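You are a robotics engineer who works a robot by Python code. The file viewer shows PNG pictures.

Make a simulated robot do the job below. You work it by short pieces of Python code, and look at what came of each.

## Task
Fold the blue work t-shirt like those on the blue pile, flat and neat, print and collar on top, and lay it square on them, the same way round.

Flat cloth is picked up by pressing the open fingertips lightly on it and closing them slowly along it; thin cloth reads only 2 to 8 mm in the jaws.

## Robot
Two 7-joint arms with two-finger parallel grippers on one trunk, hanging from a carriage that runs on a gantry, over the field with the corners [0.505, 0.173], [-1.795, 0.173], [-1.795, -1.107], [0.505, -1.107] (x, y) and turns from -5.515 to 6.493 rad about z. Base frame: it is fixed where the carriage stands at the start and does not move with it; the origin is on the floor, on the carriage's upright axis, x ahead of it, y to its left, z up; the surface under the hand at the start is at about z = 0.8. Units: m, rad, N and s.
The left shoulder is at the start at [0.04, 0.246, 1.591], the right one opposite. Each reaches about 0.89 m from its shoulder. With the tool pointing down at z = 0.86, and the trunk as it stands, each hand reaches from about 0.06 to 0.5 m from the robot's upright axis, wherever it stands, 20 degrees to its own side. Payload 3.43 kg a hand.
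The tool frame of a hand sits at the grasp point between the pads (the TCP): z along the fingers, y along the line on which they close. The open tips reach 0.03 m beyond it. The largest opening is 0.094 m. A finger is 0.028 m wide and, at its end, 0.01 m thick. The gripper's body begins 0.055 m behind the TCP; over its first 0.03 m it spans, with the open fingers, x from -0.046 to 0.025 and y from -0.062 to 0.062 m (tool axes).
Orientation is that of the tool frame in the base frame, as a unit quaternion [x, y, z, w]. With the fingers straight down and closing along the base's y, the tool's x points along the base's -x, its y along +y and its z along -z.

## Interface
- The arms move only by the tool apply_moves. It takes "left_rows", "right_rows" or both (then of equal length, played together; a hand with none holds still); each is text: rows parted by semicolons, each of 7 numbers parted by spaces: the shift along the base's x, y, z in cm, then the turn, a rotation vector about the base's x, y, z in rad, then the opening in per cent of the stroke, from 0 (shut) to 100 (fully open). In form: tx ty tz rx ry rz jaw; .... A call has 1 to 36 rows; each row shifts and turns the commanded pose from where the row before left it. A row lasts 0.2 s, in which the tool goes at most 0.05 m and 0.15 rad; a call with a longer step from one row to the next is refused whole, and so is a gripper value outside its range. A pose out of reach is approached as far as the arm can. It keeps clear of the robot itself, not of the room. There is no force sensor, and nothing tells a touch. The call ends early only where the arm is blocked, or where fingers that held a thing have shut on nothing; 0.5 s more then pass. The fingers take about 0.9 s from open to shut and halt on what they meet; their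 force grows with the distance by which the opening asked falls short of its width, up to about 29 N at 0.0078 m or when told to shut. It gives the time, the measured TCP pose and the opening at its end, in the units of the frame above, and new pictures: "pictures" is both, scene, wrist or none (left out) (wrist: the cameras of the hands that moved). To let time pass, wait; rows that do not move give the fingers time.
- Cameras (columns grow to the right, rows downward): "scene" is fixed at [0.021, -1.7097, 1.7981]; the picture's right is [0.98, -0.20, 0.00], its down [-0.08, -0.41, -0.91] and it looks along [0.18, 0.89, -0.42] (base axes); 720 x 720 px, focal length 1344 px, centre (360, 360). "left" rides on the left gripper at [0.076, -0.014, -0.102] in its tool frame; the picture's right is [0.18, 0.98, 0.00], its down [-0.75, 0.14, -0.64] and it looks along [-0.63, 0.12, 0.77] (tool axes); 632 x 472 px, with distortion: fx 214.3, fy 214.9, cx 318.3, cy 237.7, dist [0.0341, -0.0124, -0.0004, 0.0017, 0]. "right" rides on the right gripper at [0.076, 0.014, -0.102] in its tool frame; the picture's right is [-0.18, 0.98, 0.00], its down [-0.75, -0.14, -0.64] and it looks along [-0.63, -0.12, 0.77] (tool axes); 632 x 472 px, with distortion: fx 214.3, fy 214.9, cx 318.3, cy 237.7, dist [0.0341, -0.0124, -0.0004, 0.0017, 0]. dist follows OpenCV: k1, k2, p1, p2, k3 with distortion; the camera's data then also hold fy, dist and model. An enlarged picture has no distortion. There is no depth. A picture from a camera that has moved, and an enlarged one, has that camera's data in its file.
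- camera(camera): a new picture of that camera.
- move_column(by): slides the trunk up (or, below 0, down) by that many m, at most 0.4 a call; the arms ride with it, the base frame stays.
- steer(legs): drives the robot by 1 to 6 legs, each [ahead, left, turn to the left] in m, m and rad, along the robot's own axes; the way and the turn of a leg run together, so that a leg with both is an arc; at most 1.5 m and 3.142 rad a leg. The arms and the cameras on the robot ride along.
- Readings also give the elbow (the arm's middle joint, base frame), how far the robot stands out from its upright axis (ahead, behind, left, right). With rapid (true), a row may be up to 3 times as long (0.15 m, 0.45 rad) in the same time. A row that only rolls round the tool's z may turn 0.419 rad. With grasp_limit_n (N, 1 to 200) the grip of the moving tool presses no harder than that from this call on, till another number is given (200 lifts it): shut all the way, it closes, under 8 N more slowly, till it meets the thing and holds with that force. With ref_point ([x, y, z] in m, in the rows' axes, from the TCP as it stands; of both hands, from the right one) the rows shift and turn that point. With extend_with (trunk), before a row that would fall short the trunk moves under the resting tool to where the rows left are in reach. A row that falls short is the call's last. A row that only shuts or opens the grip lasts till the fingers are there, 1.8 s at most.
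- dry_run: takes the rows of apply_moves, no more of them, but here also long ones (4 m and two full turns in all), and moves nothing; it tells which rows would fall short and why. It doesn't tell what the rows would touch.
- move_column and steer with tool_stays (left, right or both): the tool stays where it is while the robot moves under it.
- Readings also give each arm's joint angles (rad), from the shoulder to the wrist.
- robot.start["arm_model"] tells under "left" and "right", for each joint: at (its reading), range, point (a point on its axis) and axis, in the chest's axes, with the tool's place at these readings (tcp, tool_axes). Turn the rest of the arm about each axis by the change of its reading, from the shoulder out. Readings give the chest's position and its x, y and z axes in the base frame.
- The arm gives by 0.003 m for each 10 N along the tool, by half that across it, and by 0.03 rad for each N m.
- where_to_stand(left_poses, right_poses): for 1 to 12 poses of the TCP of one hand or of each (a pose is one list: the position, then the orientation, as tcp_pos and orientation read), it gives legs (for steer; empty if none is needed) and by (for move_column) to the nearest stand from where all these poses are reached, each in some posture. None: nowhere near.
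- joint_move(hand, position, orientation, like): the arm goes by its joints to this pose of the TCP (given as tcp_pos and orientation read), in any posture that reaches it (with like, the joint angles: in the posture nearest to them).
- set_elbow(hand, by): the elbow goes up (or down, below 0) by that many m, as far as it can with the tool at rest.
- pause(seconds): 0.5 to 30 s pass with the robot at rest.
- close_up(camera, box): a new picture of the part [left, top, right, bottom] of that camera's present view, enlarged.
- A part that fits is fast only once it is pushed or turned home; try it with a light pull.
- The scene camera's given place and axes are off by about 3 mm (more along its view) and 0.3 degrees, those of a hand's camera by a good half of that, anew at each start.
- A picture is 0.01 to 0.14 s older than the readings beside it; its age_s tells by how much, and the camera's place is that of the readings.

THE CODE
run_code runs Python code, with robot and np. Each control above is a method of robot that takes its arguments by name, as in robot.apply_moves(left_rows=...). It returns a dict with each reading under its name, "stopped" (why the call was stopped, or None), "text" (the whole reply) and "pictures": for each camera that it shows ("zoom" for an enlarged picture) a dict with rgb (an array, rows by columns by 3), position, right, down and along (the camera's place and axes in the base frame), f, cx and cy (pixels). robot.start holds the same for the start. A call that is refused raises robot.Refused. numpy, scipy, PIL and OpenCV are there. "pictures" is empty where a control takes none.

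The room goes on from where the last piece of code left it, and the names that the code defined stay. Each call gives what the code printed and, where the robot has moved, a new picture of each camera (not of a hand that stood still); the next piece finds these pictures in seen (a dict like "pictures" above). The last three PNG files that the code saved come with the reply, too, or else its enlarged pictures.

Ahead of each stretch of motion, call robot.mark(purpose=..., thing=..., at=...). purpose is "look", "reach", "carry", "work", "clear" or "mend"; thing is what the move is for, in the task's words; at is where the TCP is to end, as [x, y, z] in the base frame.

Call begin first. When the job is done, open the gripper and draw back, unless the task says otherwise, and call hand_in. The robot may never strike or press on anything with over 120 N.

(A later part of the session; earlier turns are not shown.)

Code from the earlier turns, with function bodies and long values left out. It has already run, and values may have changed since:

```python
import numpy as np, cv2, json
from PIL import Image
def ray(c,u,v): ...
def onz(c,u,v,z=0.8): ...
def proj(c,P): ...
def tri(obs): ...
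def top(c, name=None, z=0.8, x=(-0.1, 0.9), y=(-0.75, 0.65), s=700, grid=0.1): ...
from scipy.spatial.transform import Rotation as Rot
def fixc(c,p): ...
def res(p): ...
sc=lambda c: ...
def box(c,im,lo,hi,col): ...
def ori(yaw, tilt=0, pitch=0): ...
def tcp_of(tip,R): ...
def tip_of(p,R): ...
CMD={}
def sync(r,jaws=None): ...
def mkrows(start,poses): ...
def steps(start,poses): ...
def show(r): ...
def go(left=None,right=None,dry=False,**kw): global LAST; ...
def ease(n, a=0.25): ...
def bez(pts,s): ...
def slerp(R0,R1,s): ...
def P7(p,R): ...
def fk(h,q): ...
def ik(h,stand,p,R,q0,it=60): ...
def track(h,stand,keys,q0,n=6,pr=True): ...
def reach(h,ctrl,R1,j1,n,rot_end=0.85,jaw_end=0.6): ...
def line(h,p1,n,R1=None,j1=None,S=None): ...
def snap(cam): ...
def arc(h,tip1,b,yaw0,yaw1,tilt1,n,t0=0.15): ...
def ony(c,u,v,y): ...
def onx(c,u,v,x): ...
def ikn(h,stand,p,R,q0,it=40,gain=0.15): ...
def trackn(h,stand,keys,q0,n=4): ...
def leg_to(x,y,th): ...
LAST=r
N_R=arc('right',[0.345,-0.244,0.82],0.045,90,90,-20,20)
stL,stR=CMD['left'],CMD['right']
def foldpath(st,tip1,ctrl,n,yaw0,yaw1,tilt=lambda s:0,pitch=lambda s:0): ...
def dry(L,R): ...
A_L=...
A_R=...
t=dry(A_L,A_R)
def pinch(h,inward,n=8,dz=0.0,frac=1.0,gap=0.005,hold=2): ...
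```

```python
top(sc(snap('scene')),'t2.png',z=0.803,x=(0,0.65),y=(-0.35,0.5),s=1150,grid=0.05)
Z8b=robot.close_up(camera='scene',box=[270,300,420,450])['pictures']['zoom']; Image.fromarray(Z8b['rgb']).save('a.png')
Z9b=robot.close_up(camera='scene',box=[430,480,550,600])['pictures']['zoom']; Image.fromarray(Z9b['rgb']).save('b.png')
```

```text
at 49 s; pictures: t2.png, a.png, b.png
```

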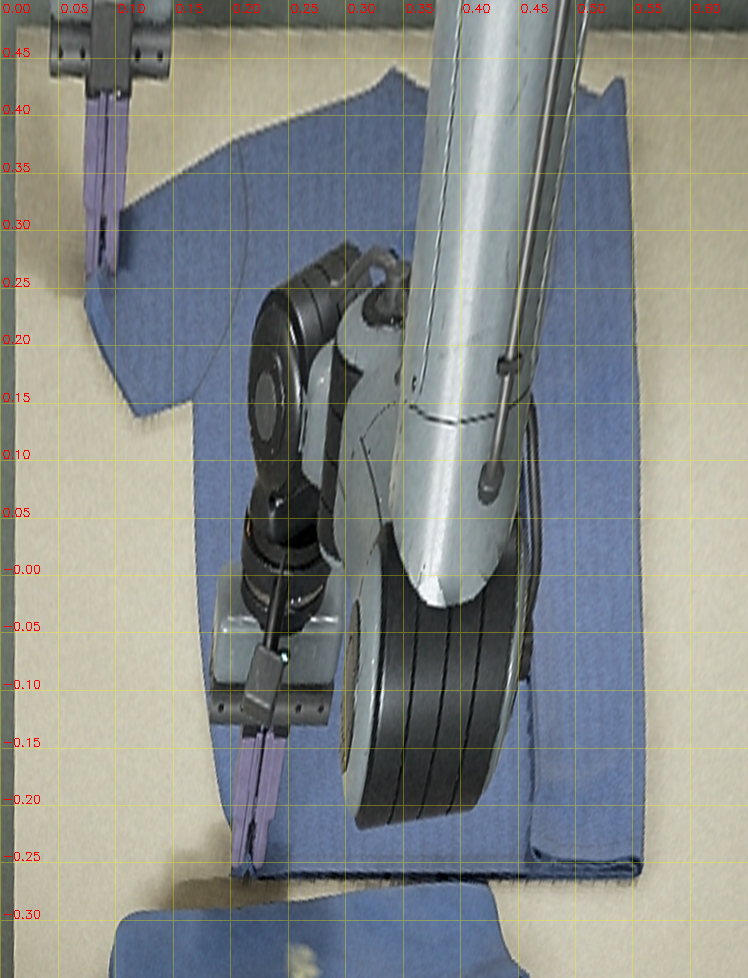

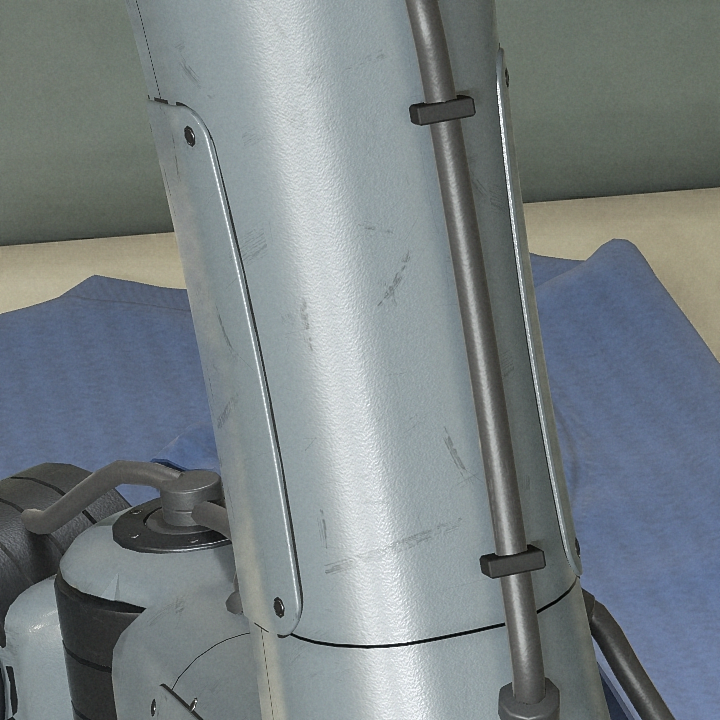

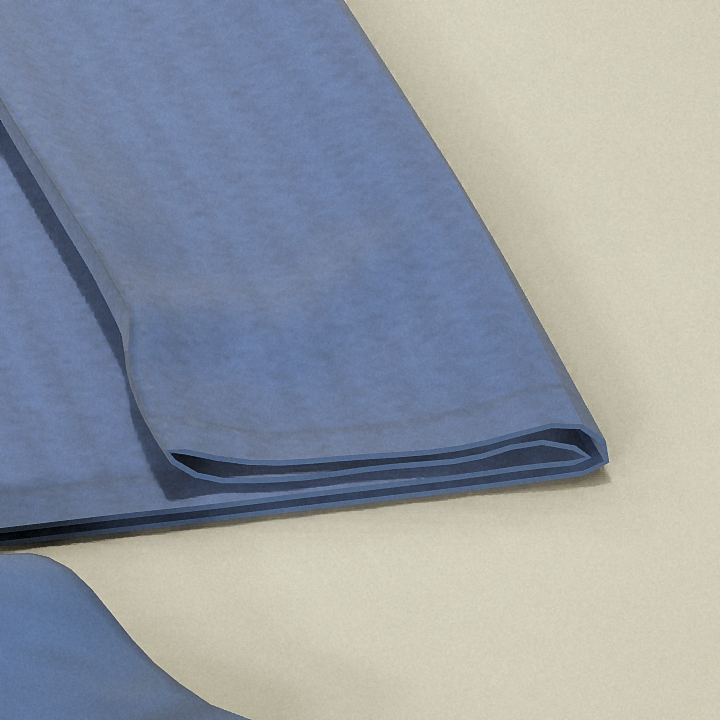

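```python
N_L=foldpath(CMD['left'],[0.462,0.266,0.832],[[0.17,0.266,0.96],[0.43,0.266,1.0]],19,-90,-90)
N_R=foldpath(CMD['right'],[0.331,-0.246,0.819],[[0.243,-0.245,0.852],[0.322,-0.246,0.865]],19,90,90)
t=dry(N_L,N_R);print(t,steps(CMD['left'],N_L))
if 'every row' in t:
    robot.mark(purpose='work',thing='fold the near side and sleeve of the blue t-shirt inward',at=[0.462,0.266,0.862])
    r=go(N_L,N_R,pictures='none')
    Zs=robot.close_up(camera='scene',box=[230,320,430,520])['pictures']['zoom']
    Zs2=robot.close_up(camera='scene',box=[280,490,400,610])['pictures']['zoom']
    Zr=robot.close_up(camera='right',box=[250,120,430,255])['pictures']['zoom']
```

```text
every row is in reach (np.float64(0.0332), 0)
stopped: None clock 54.2
left [0.4626 0.2667 0.8625] err mm [0.6 0.7 0.5] rot err 0.005 open 0.0048 elbow [0.157, 0.09, 1.126] q [0.426, 0.082, 0.101, 1.021, -0.272, -1.445, -1.878]
right [ 0.3316 -0.2464  0.8488] err mm [ 0.6 -0.4 -0.2] rot err 0.003 open 0.0062 elbow [0.194, -0.558, 1.099] q [-0.325, 0.274, -0.501, 1.913, -0.756, -1.468, 0.194]
robot [0.0887, -0.2513, 0.446] chest [0.0896, -0.2495, 1.4207] out [0.61, 0.11, 0.4, 0.4]
at 55 s; pictures: scene, right, left, 115_zoom.png, 116_zoom.png, 117_zoom.png
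```

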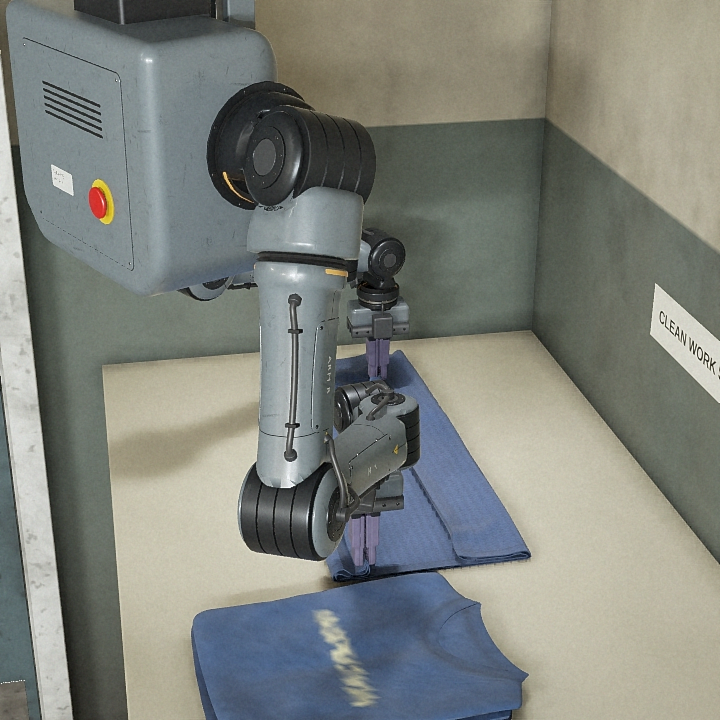

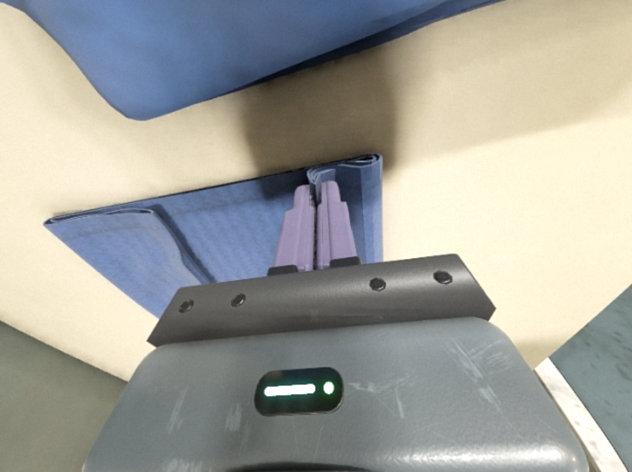

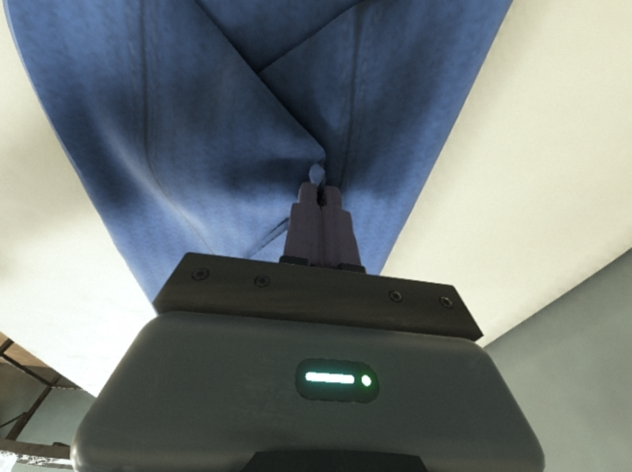

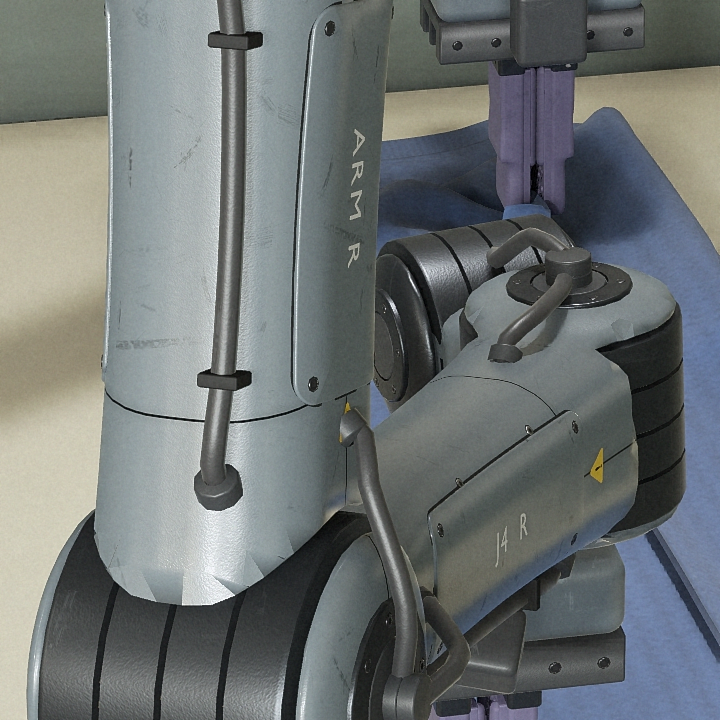

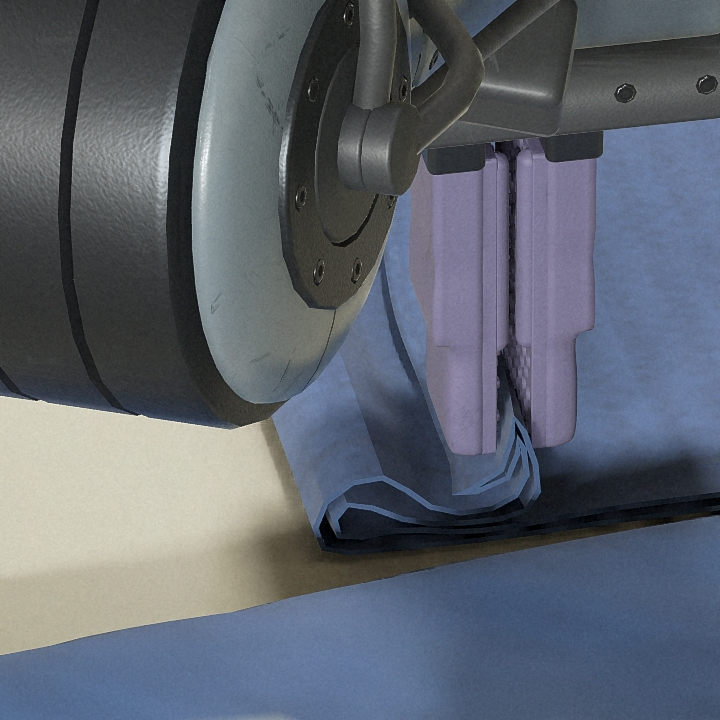

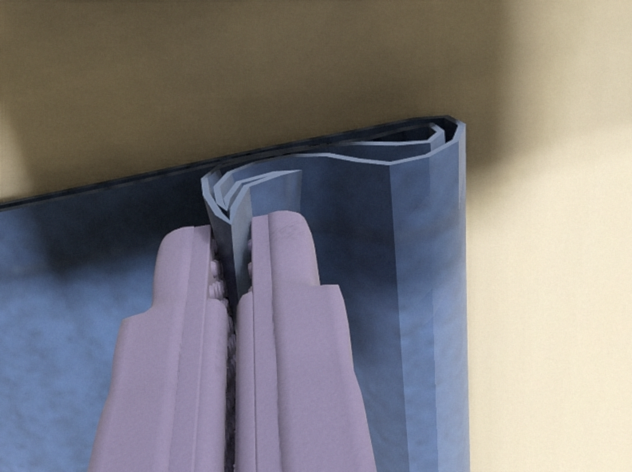

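```python
print('near fold at hem',ony(sc(Zs2),315,535,-0.262))
top(snap('left'),'t1.png',z=0.81,x=(0.2,0.65),y=(0.05,0.5),s=1600,grid=0.05)
top(snap('right'),'t3.png',z=0.805,x=(0.2,0.65),y=(-0.35,-0.05),s=1600,grid=0.05)
```

```text
near fold at hem [ 0.28622771 -0.262       0.80554779]
at 56 s; pictures: t1.png, t3.png
```

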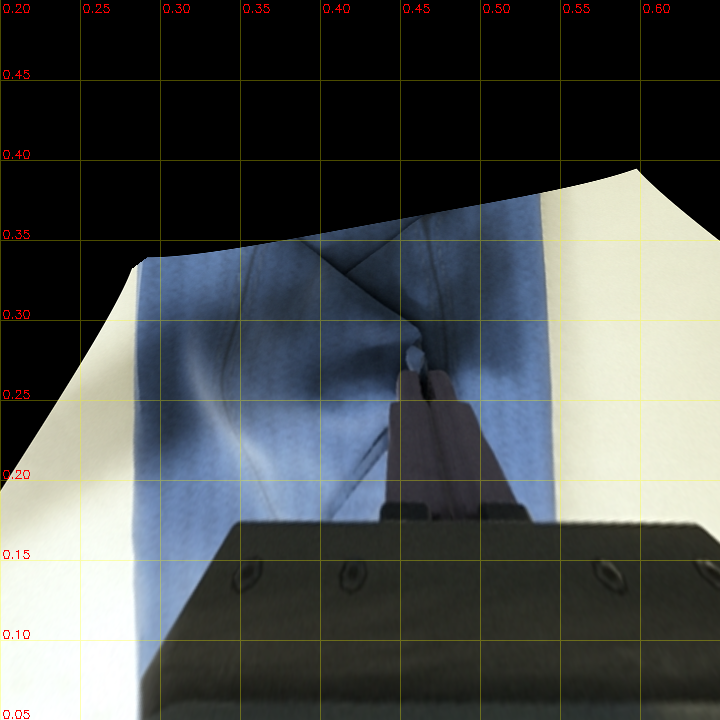

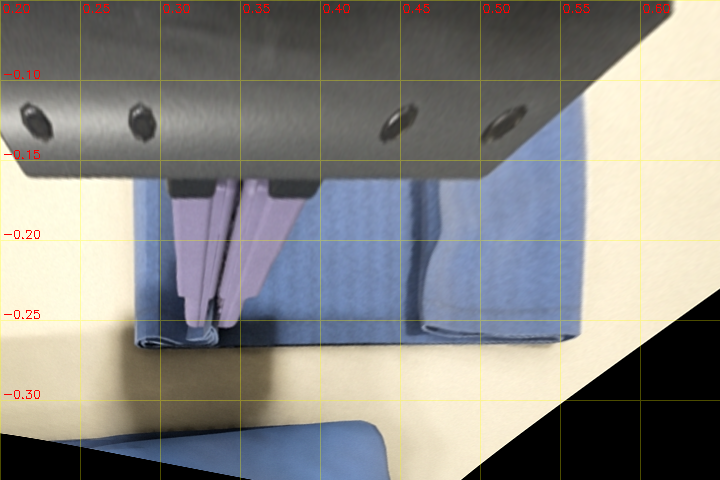

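```python
robot.mark(purpose='clear',thing='let go of the near flap and sleeve and stroke them flat',at=[0.555,0.266,0.88])
WL=[];WR=[]
J=[12,24,36,43,43,43,43,43,43,43,43]
XL=[0.464,0.470,0.478,0.487,0.498,0.511,0.524,0.537,0.548,0.555,0.557]; ZL=[0.860,0.857,0.854,0.853,0.852,0.852,0.852,0.852,0.856,0.868,0.88]
XR=[0.333,0.339,0.347,0.357,0.369,0.383,0.397,0.411,0.423,0.431,0.434]; ZR=[0.848,0.846,0.8445,0.844,0.8435,0.843,0.8425,0.8425,0.848,0.862,0.875]
for j,xl,zl,xr,zr in zip(J,XL,ZL,XR,ZR):
    WL.append((np.array([xl,0.266,zl]),ori(-90),j)); WR.append((np.array([xr,-0.245,zr]),ori(90),j))
t=dry(WL,WR);print(t)
if 'every row' in t:
    r=go(WL,WR,pictures='none')
    Zs=robot.close_up(camera='scene',box=[230,320,430,520])['pictures']['zoom']
    Zs2=robot.close_up(camera='scene',box=[300,480,440,620])['pictures']['zoom']
    top(snap('left'),'t1.png',z=0.81,x=(0.2,0.65),y=(0.05,0.5),s=1600,grid=0.05)
    Image.fromarray(Zs['rgb']).save('a.png');Image.fromarray(Zs2['rgb']).save('b.png')
```

```text
left hand would fall short: row 9 (row 9: the arm is stretched; short by 0.005 m and 0.0 rad; another posture of the arm reaches the last pose; with extend_with the robot looks for a place from which the rows are in reach)
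at 56 s; pictures: scene
```

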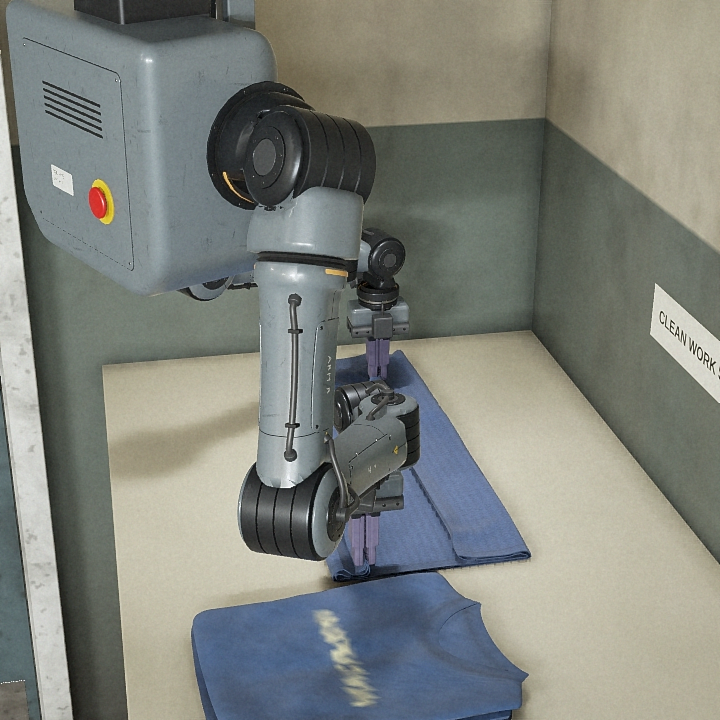

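```python
WL=[]
for i,(j,xl,zl) in enumerate(zip(J,XL,ZL)):
    tl=-9*min(1,(i+1)/8); R=ori(-90,tl)
    T=np.array([min(xl,0.548),0.266,zl-0.03+0.024*np.sin(np.radians(-tl))])
    WL.append((tcp_of(T,R),R,j))
t=dry(WL,WR);print(t)
if 'every row' in t:
    r=go(WL,WR,pictures='none')
    Zs=robot.close_up(camera='scene',box=[230,320,430,520])['pictures']['zoom']
    Zs2=robot.close_up(camera='scene',box=[300,480,440,620])['pictures']['zoom']
    top(snap('left'),'t1.png',z=0.81,x=(0.2,0.65),y=(0.05,0.5),s=1600,grid=0.05)
    Image.fromarray(Zs['rgb']).save('a.png');Image.fromarray(Zs2['rgb']).save('b.png')
```

```text
every row is in reach
stopped: None clock 58.6
left [0.5445 0.2659 0.8837] err mm [ 1.2 -0.1  0.3] rot err 0.005 open 0.04 elbow [0.207, 0.103, 1.16] q [0.606, 0.052, 0.08, 0.801, -0.26, -1.267, -1.864]
right [ 0.4345 -0.2459  0.8746] err mm [ 0.5 -0.9 -0.4] rot err 0.003 open 0.0403 elbow [0.183, -0.469, 1.084] q [-0.243, -0.016, -0.091, 1.84, -0.937, -1.614, -0.099]
robot [0.0887, -0.2513, 0.446] chest [0.0897, -0.2495, 1.4207] out [0.68, 0.09, 0.38, 0.3]
at 59 s; pictures: scene, right, left, t1.png, a.png, b.png
```

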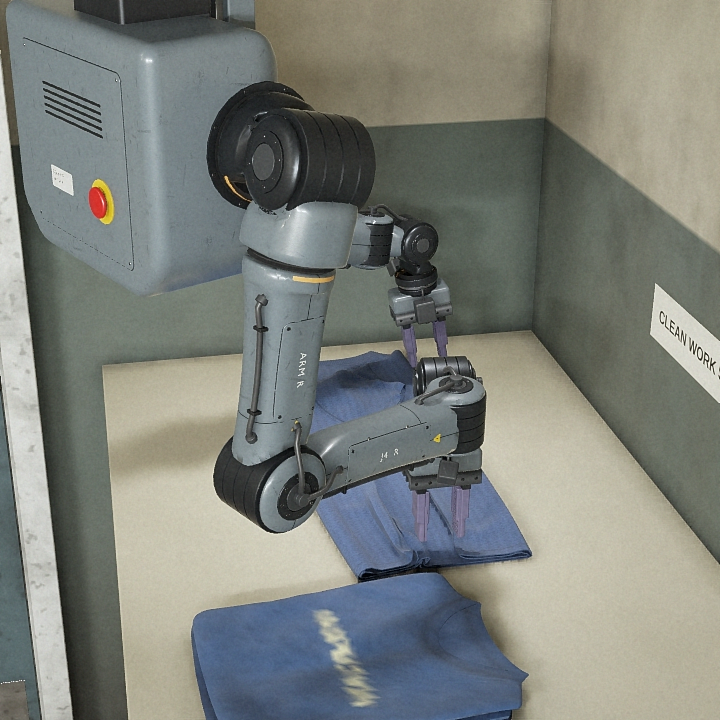

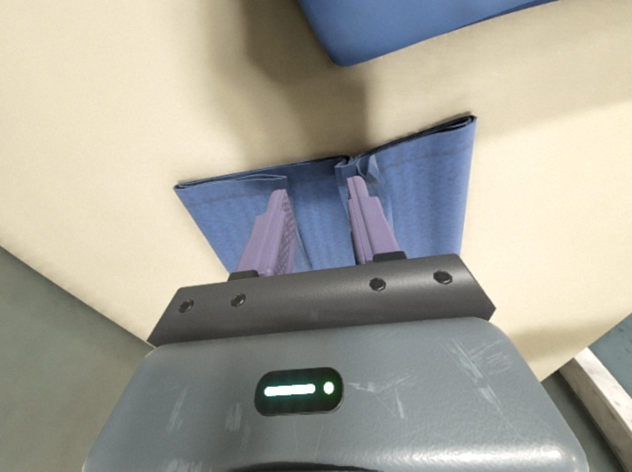

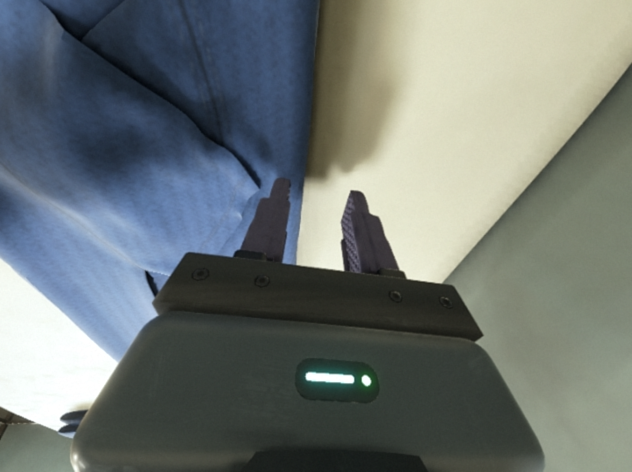

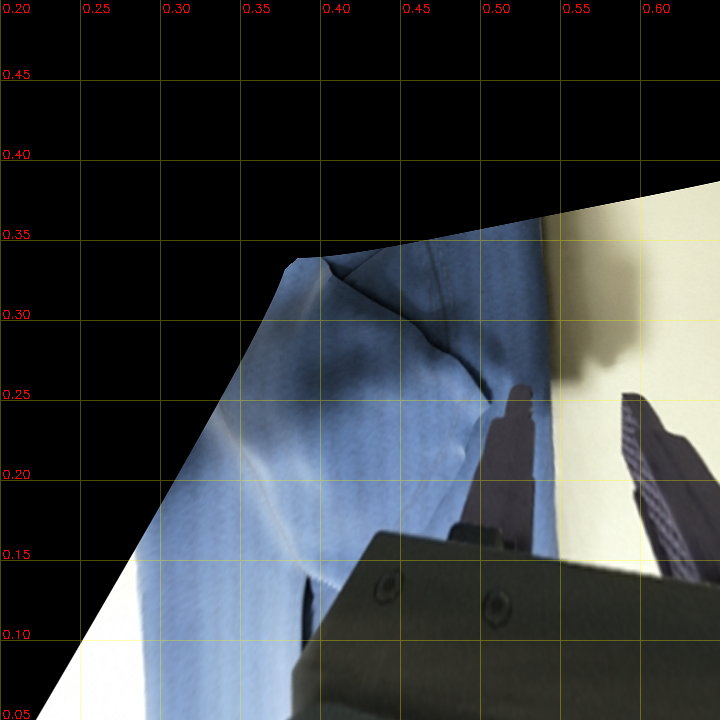

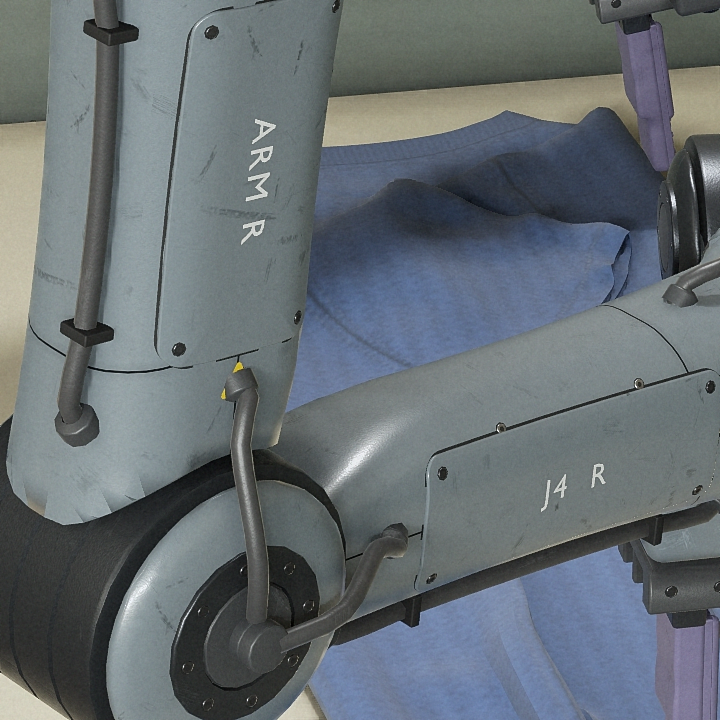

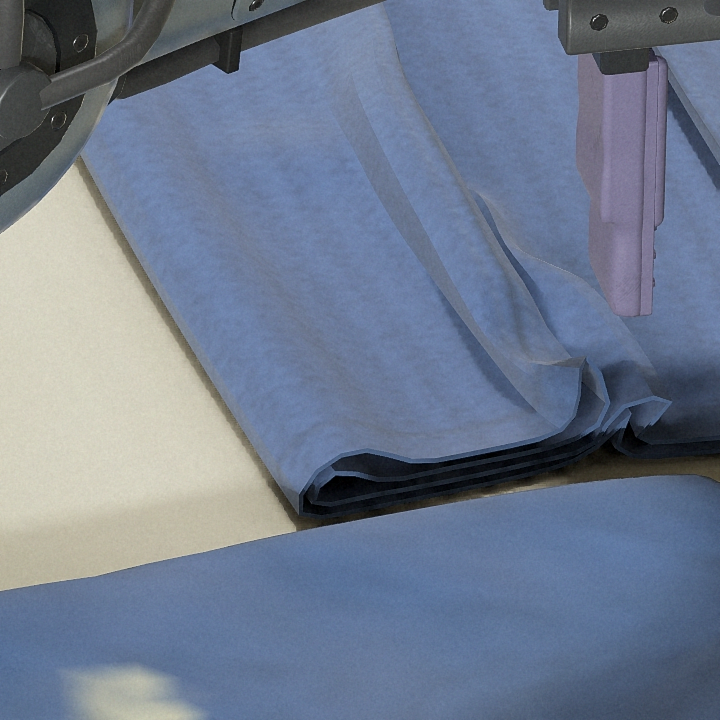

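```python
RC=snap('right')
top(RC,'t3.png',z=0.807,x=(0.25,0.6),y=(-0.35,-0.1),s=2200,grid=0.05)
Zr=robot.close_up(camera='right',box=[320,90,500,225])['pictures']['zoom']; Image.fromarray(Zr['rgb']).save('a.png')
top(sc(snap('scene')),'t2.png',z=0.806,x=(0.2,0.65),y=(-0.35,0.5),s=1150,grid=0.05)
```

```text
at 59 s; pictures: t3.png, a.png, t2.png
```

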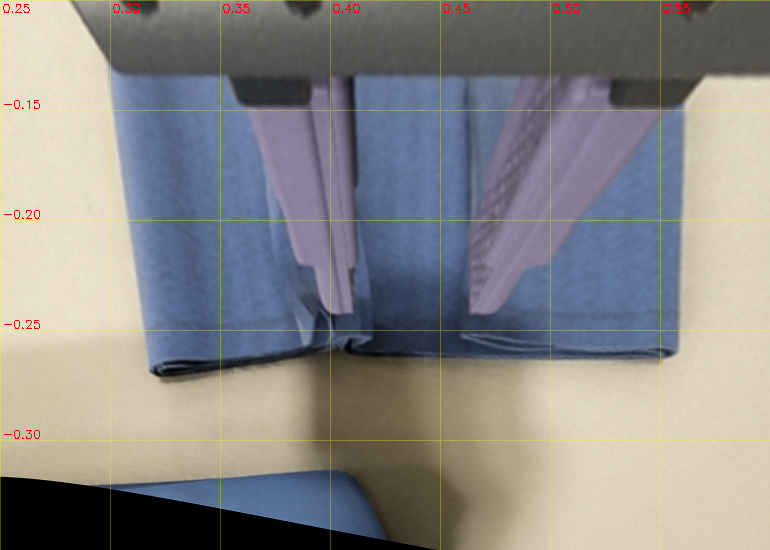

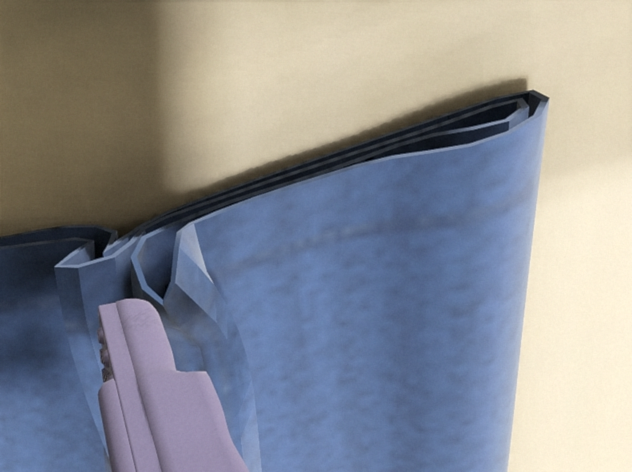

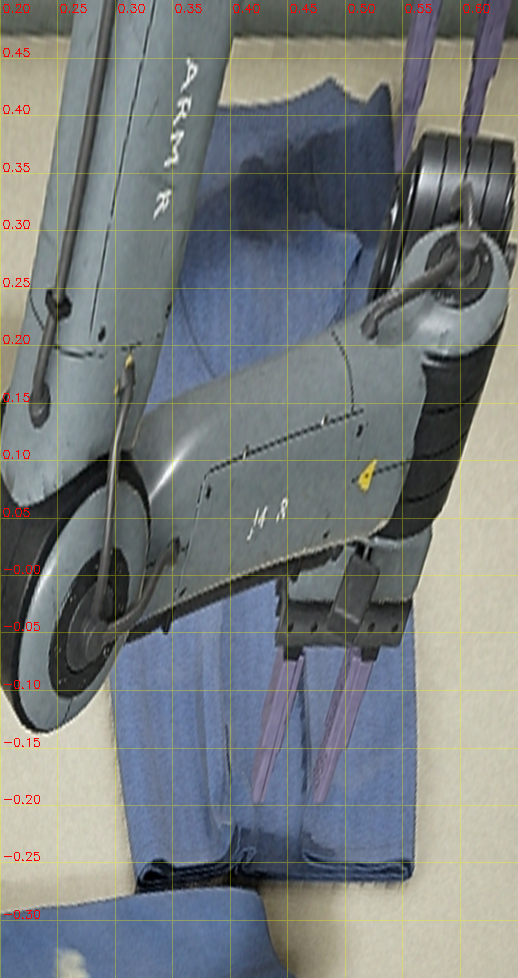

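```python
qL0=[0,0.15,0,1.6,0,-1.5,-1.5]; qR0=[0,0.15,0,1.6,0,-1.5,-1.5]
def chk(st,KL,KR,ql=qL0,qr=qR0):
    print('stand',st); a=trackn('left',st,KL,ql,n=6); b=trackn('right',st,KR,qr,n=6); return a,b
for x0,th in[(0.2,1.31),(0.26,1.45)]:
    a,b=chk((x0,-0.46,th,1.42),[([0.343,-0.236,0.835],ori(8)),([0.31,-0.085,1.01],ori(0))],[([0.533,-0.233,0.835],ori(180)),([0.533,-0.085,1.01],ori(180))])
    a,b=chk((x0,-0.12,th,1.42),[([0.31,0.255,1.01],ori(0)),([0.31,0.385,0.845],ori(0,8))],[([0.533,0.255,1.01],ori(180)),([0.52,0.385,0.845],ori(180,-8))],a,b)
print('final')
chk((0.5,-0.445,np.radians(185),1.62),[([0.11,-0.585,1.22],ori(95)),([0.26,-0.57,1.05],ori(95)),([0.41,-0.557,0.88],ori(95))],[([0.09,-0.375,1.22],ori(275)),([0.24,-0.36,1.05],ori(275)),([0.39,-0.347,0.88],ori(275))]);
print(ori(0,8).as_matrix()[:,2].round(2),ori(180,-8).as_matrix()[:,2].round(2))
```

```text
stand (0.2, -0.46, 1.31, 1.42)
  l [ 0.34 -0.24  0.84] e 0.000 q [ 0.01  0.   -0.97  1.5  -0.15 -1.5  -0.05] elb [ 0.   -0.34  1.08]
  l [ 0.31 -0.08  1.01] e 0.001 q [ 0.14 -0.1  -0.62  1.79 -0.   -1.96 -0.68] elb [ 0.04 -0.3   1.09]
  r [ 0.53 -0.23  0.84] e 0.000 q [-0.36 -0.02  0.06  1.83 -0.02 -1.47 -1.88] elb [ 0.42 -0.57  1.09]
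  r [ 0.53 -0.08  1.01] e 0.006 q [ 0.08 -0.05  0.01  1.88 -0.14 -1.96 -1.71] elb [ 0.45 -0.42  1.09]
stand (0.2, -0.12, 1.31, 1.42)
  l [0.31 0.26 1.01] e 0.001 q [ 0.14 -0.1  -0.62  1.79 -0.   -1.96 -0.68] elb [0.04 0.04 1.09]
  l [0.31 0.38 0.84] e 0.000 q [ 0.5  -0.23 -0.27  0.8  -0.11 -1.45 -0.86] elb [0.1  0.14 1.15]
  r [0.53 0.26 1.01] e 0.006 q [ 0.08 -0.04 -0.01  1.88 -0.09 -1.96 -1.73] elb [ 0.45 -0.08  1.09]
  r [0.52 0.38 0.84] e 0.000 q [ 0.62 -0.06 -0.13  0.67 -0.05 -1.43 -1.65] elb [0.48 0.08 1.16]
stand (0.26, -0.46, 1.45, 1.42)
  l [ 0.34 -0.24  0.84] e 0.000 q [-0.04  0.08 -0.98  1.6  -0.17 -1.5  -0.16] elb [ 0.02 -0.39  1.08]
  l [ 0.31 -0.08  1.01] e 0.004 q [ 0.08 -0.11 -0.58  1.84 -0.12 -1.96 -0.75] elb [ 0.08 -0.35  1.09]
  r [ 0.53 -0.23  0.84] e 0.000 q [-0.5   0.01 -0.01  1.93 -0.03 -1.43 -1.65] elb [ 0.5  -0.58  1.11]
  r [ 0.53 -0.08  1.01] e 0.010 q [-0.05 -0.05  0.01  2.02 -0.14 -1.96 -1.57] elb [ 0.49 -0.43  1.08]
stand (0.26, -0.12, 1.45, 1.42)
  l [0.31 0.26 1.01] e 0.004 q [ 0.12 -0.05 -0.67  1.84  0.09 -1.96 -0.86] elb [0.06 0.01 1.09]
  l [0.31 0.38 0.84] e 0.000 q [ 0.49 -0.24 -0.31  0.8  -0.11 -1.46 -0.96] elb [0.13 0.12 1.15]
  r [0.53 0.26 1.01] e 0.011 q [-0.05 -0.04 -0.01  2.02 -0.11 -1.96 -1.59] elb [ 0.5  -0.1   1.08]
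  r [0.52 0.38 0.84] e 0.000 q [ 0.43 -0.04 -0.09  0.96 -0.04 -1.54 -1.56] elb [0.51 0.06 1.13]
final
stand (0.5, -0.445, np.float64(3.2288591161895095), 1.62)
  l [ 0.11 -0.58  1.22] e 0.016 q [ 0.03  0.05 -0.44  1.98  0.15 -1.96 -1.27] elb [ 0.44 -0.7   1.28]
  l [ 0.26 -0.57  1.05] e 0.000 q [-0.34  0.22 -0.52  1.9  -0.17 -1.5  -0.84] elb [ 0.57 -0.74  1.3 ]
  l [ 0.41 -0.56  0.88] e 0.000 q [-0.59 -0.03 -0.43  1.4   0.39 -0.83 -1.52] elb [ 0.64 -0.66  1.32]
  r [ 0.09 -0.38  1.22] e 0.016 q [ 0.03  0.05 -0.43  1.97  0.15 -1.96 -1.27] elb [ 0.4  -0.2   1.28]
  r [ 0.24 -0.36  1.05] e 0.000 q [-0.34  0.21 -0.51  1.91 -0.17 -1.5  -0.86] elb [ 0.52 -0.14  1.3 ]
  r [ 0.39 -0.35  0.88] e 0.000 q [-0.59 -0.03 -0.42  1.41  0.38 -0.83 -1.51] elb [ 0.6  -0.21  1.32]
[ 0.   -0.14 -0.99] [-0.   -0.14 -0.99]
at 59 s; pictures: none, as the robot has not moved
```

```python
def stand_now():
    c=LAST['chest position']; ax=np.array(LAST['chest axes']); h=np.arctan2(ax[0][1],ax[0][0]); hh=LAST['robot x, y, heading'][2]
    return c[0],c[1],hh+((h-hh+np.pi)%(2*np.pi)-np.pi)
def pre(p,R,st):
    x,y,h=stand_now(); B=Rot.from_euler('z',h-st[2])
    return B.apply(np.asarray(p)-[st[0],st[1],0])+[x,y,0],B*R
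ST=(0.2,-0.46,1.31)
pl,Rl=pre([0.343,-0.236,0.885],ori(8),ST); pr,Rr_=pre([0.533,-0.233,0.885],ori(180),ST); print(pl,pr)
A_L=reach('left',[[0.50,0.15,0.92],pl+[0.02,0.12,0.02],pl],Rl,52,14)
A_R=reach('right',[pr],Rr_,52,9); A_R+= [A_R[-1]]*5
t=dry(A_L,A_R);print(t,steps(CMD['left'],A_L),steps(CMD['right'],A_R))
```

```text
[ 0.35281217 -0.21212369  0.885     ] [ 0.47883369 -0.35434738  0.885     ]
every row is in reach (np.float64(0.0533), 0.082) (np.float64(0.0167), 0.102)
at 59 s; pictures: scene
```

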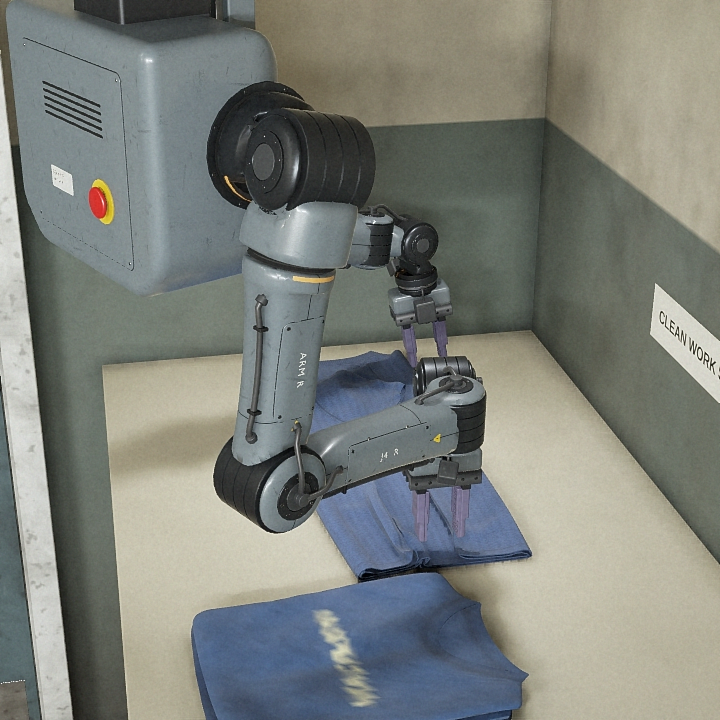

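```python
A_L=reach('left',[[0.50,0.15,0.92],pl+[0.02,0.12,0.02],pl],Rl,52,16)
A_R=reach('right',[pr],Rr_,52,11); A_R+= [A_R[-1]]*5
t=dry(A_L,A_R);print(t,steps(CMD['left'],A_L))
if 'every row' in t:
    robot.mark(purpose='reach',thing='the two hem corners of the blue t-shirt',at=[0.343,-0.236,0.835])
    r=go(A_L,A_R,pictures='wrist'); PW1=r['pictures']
    lg=leg_to(*ST); print(lg)
    r=robot.steer(legs=[lg]); LAST=r; sync(r); show(r)
```

```text
every row is in reach (np.float64(0.0467), 0.071)
stopped: None clock 62.1
left [ 0.3531 -0.2124  0.8855] err mm [ 0.3 -0.3  0.5] rot err 0.003 open 0.0497 elbow [0.05, -0.022, 1.082] q [0.026, 0.012, -1.098, 1.637, 0.408, -1.641, -0.482]
right [ 0.4795 -0.3549  0.8852] err mm [ 0.7 -0.6  0.2] rot err 0.004 open 0.0493 elbow [0.161, -0.429, 1.089] q [-0.246, -0.195, 0.405, 1.911, -1.107, -1.655, -1.162]
robot [0.0887, -0.2513, 0.446] chest [0.0897, -0.2496, 1.4207] out [0.36, 0.09, 0.32, 0.37]
[-0.09461895853266948, -0.22606511714014435, 0.8615135872247299]
stopped: None clock 65.9
left [ 0.3437 -0.235   0.8855] err mm [0. 0. 0.] rot err 0.0 open 0.0497 elbow [0.002, -0.342, 1.082] q [0.026, 0.01, -1.096, 1.635, 0.407, -1.641, -0.483]
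right [ 0.534  -0.2321  0.8849] err mm [0. 0. 0.] rot err 0.0 open 0.0493 elbow [0.388, -0.537, 1.09] q [-0.286, -0.164, 0.342, 1.934, -0.913, -1.635, -1.292]
robot [0.2024, -0.4578, 1.311] chest [0.2005, -0.4598, 1.4205] out [0.36, 0.09, 0.32, 0.37]
at 66 s; pictures: scene, right, left
```

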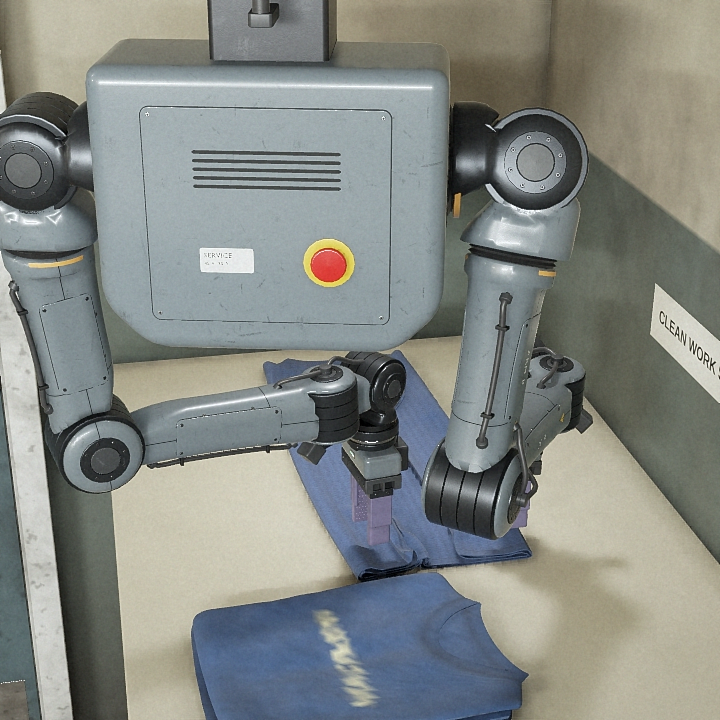

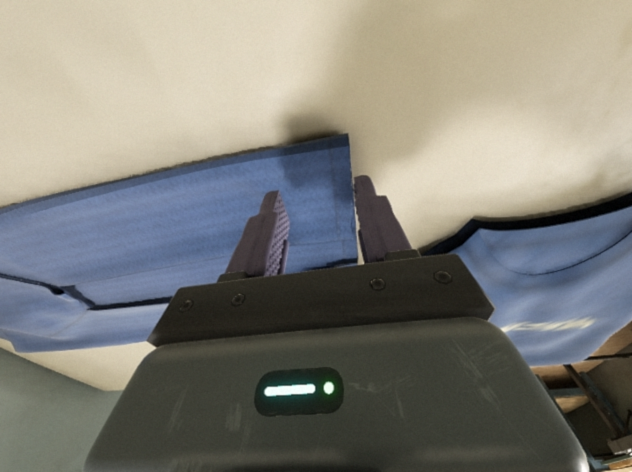

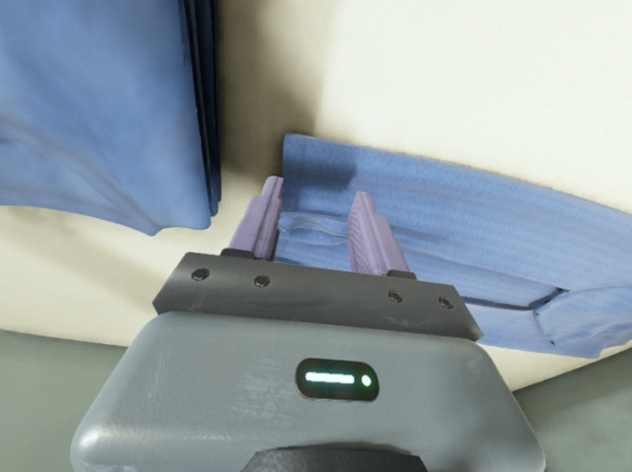

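```python
PW2=dict(seen)
a=top(seen['left'],None,z=0.808,x=(0.25,0.6),y=(-0.33,0.05),s=1700,grid=0.05)
b=top(seen['right'],None,z=0.808,x=(0.25,0.6),y=(-0.33,0.05),s=1700,grid=0.05)
Image.fromarray(np.hstack([a,b])).save('t1.png')
a=top(PW1['right'],None,z=0.833,x=(0.05,0.55),y=(-0.65,-0.25),s=1300,grid=0.05)
b=top(PW1['left'],None,z=0.833,x=(0.05,0.55),y=(-0.65,-0.25),s=1300,grid=0.05)
c=top(seen['right'],None,z=0.833,x=(0.05,0.55),y=(-0.65,-0.25),s=1300,grid=0.05)
d=top(seen['left'],None,z=0.833,x=(0.05,0.55),y=(-0.65,-0.25),s=1300,grid=0.05)
Image.fromarray(np.vstack([np.hstack([a,b]),np.hstack([c,d])])).save('t2.png')
Zs=robot.close_up(camera='scene',box=[250,330,450,530])['pictures']['zoom'];Image.fromarray(Zs['rgb']).save('a.png')
```

```text
at 66 s; pictures: t1.png, t2.png, a.png
```

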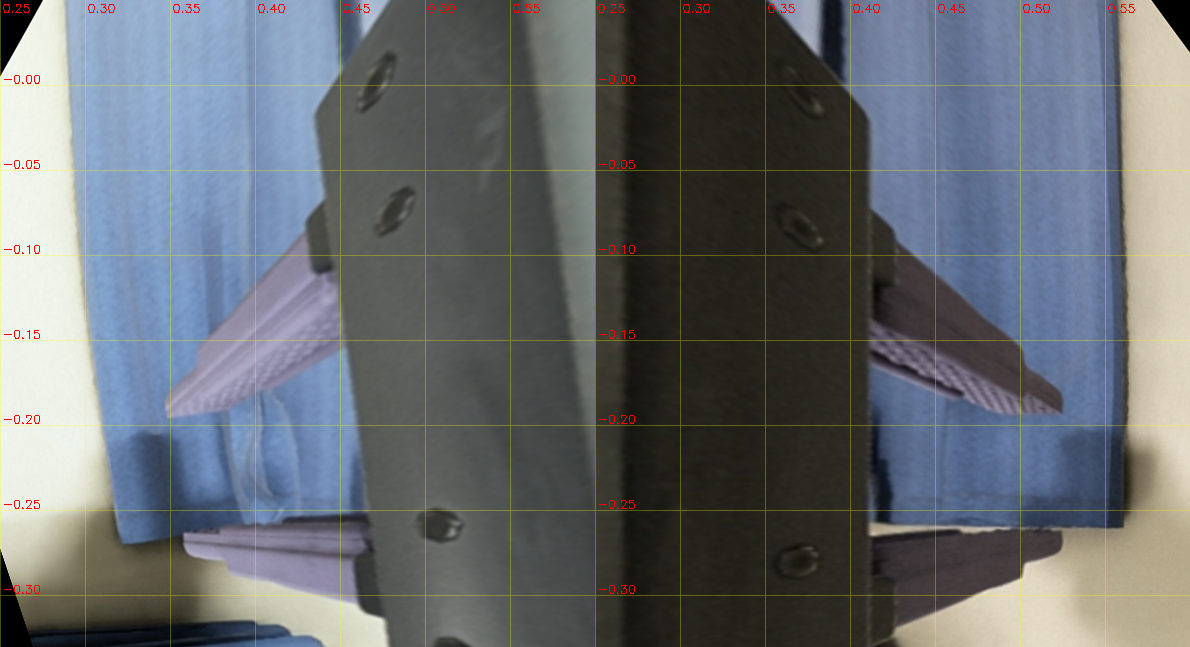

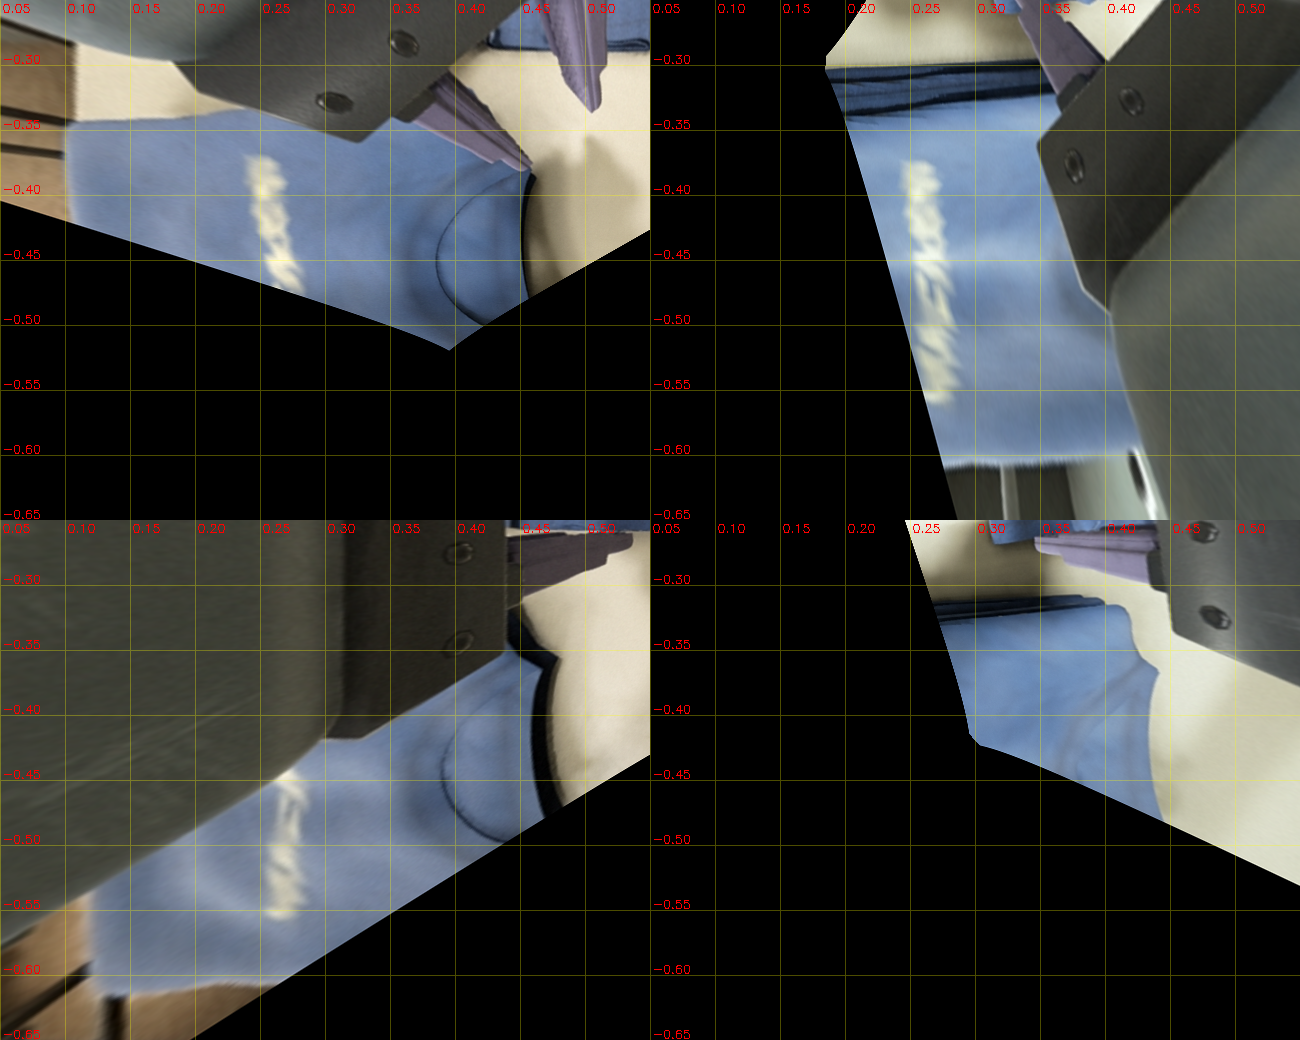

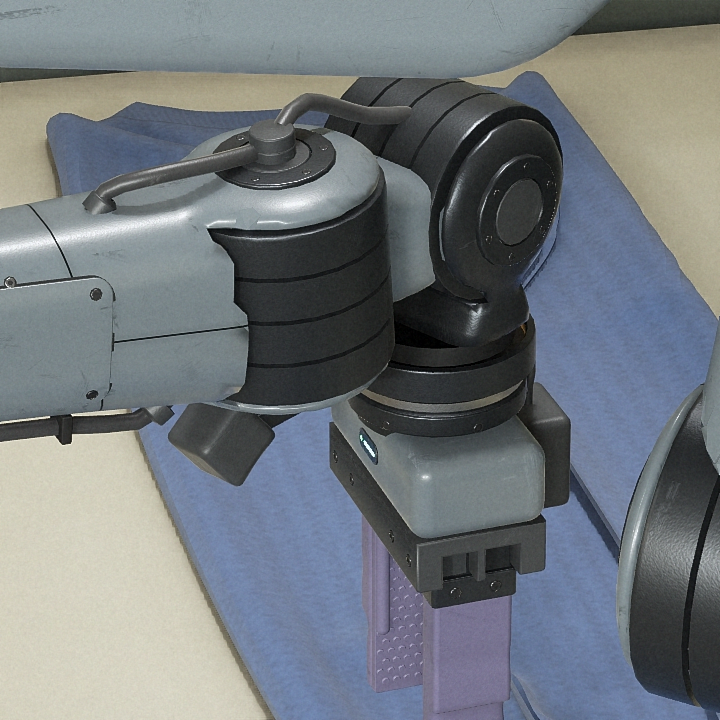

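```python
CMD['left']=(CMD['left'][0],CMD['left'][1],52);CMD['right']=(CMD['right'][0],CMD['right'][1],52)
S=[0.15,0.42,0.68,0.86,0.95,1.0]
r=go(line('left',[0.342,-0.2345,0.8322],6,R1=ori(8),S=S),line('right',[0.535,-0.2285,0.8322],6,R1=ori(180),S=S),pictures='none')
Zr=robot.close_up(camera='right',box=[245,125,405,245])['pictures']['zoom']
Zl=robot.close_up(camera='left',box=[235,125,395,245])['pictures']['zoom']
Zs=robot.close_up(camera='scene',box=[330,490,450,610])['pictures']['zoom']
```

```text
stopped: None clock 67.6
left [ 0.3427 -0.2342  0.8352] err mm [0.7 0.3 3. ] rot err 0.005 open 0.0469 elbow [0.011, -0.358, 1.083] q [-0.019, -0.028, -1.028, 1.485, 0.368, -1.492, -0.513]
right [ 0.5357 -0.2282  0.8349] err mm [0.7 0.3 2.7] rot err 0.002 open 0.0493 elbow [0.45, -0.553, 1.087] q [-0.288, 0.038, 0.173, 1.768, -0.831, -1.454, -1.155]
robot [0.2025, -0.4579, 1.311] chest [0.2007, -0.4599, 1.4206] out [0.36, 0.09, 0.31, 0.37]
at 68 s; pictures: scene, right, left, 140_zoom.png, 141_zoom.png, 142_zoom.png
```

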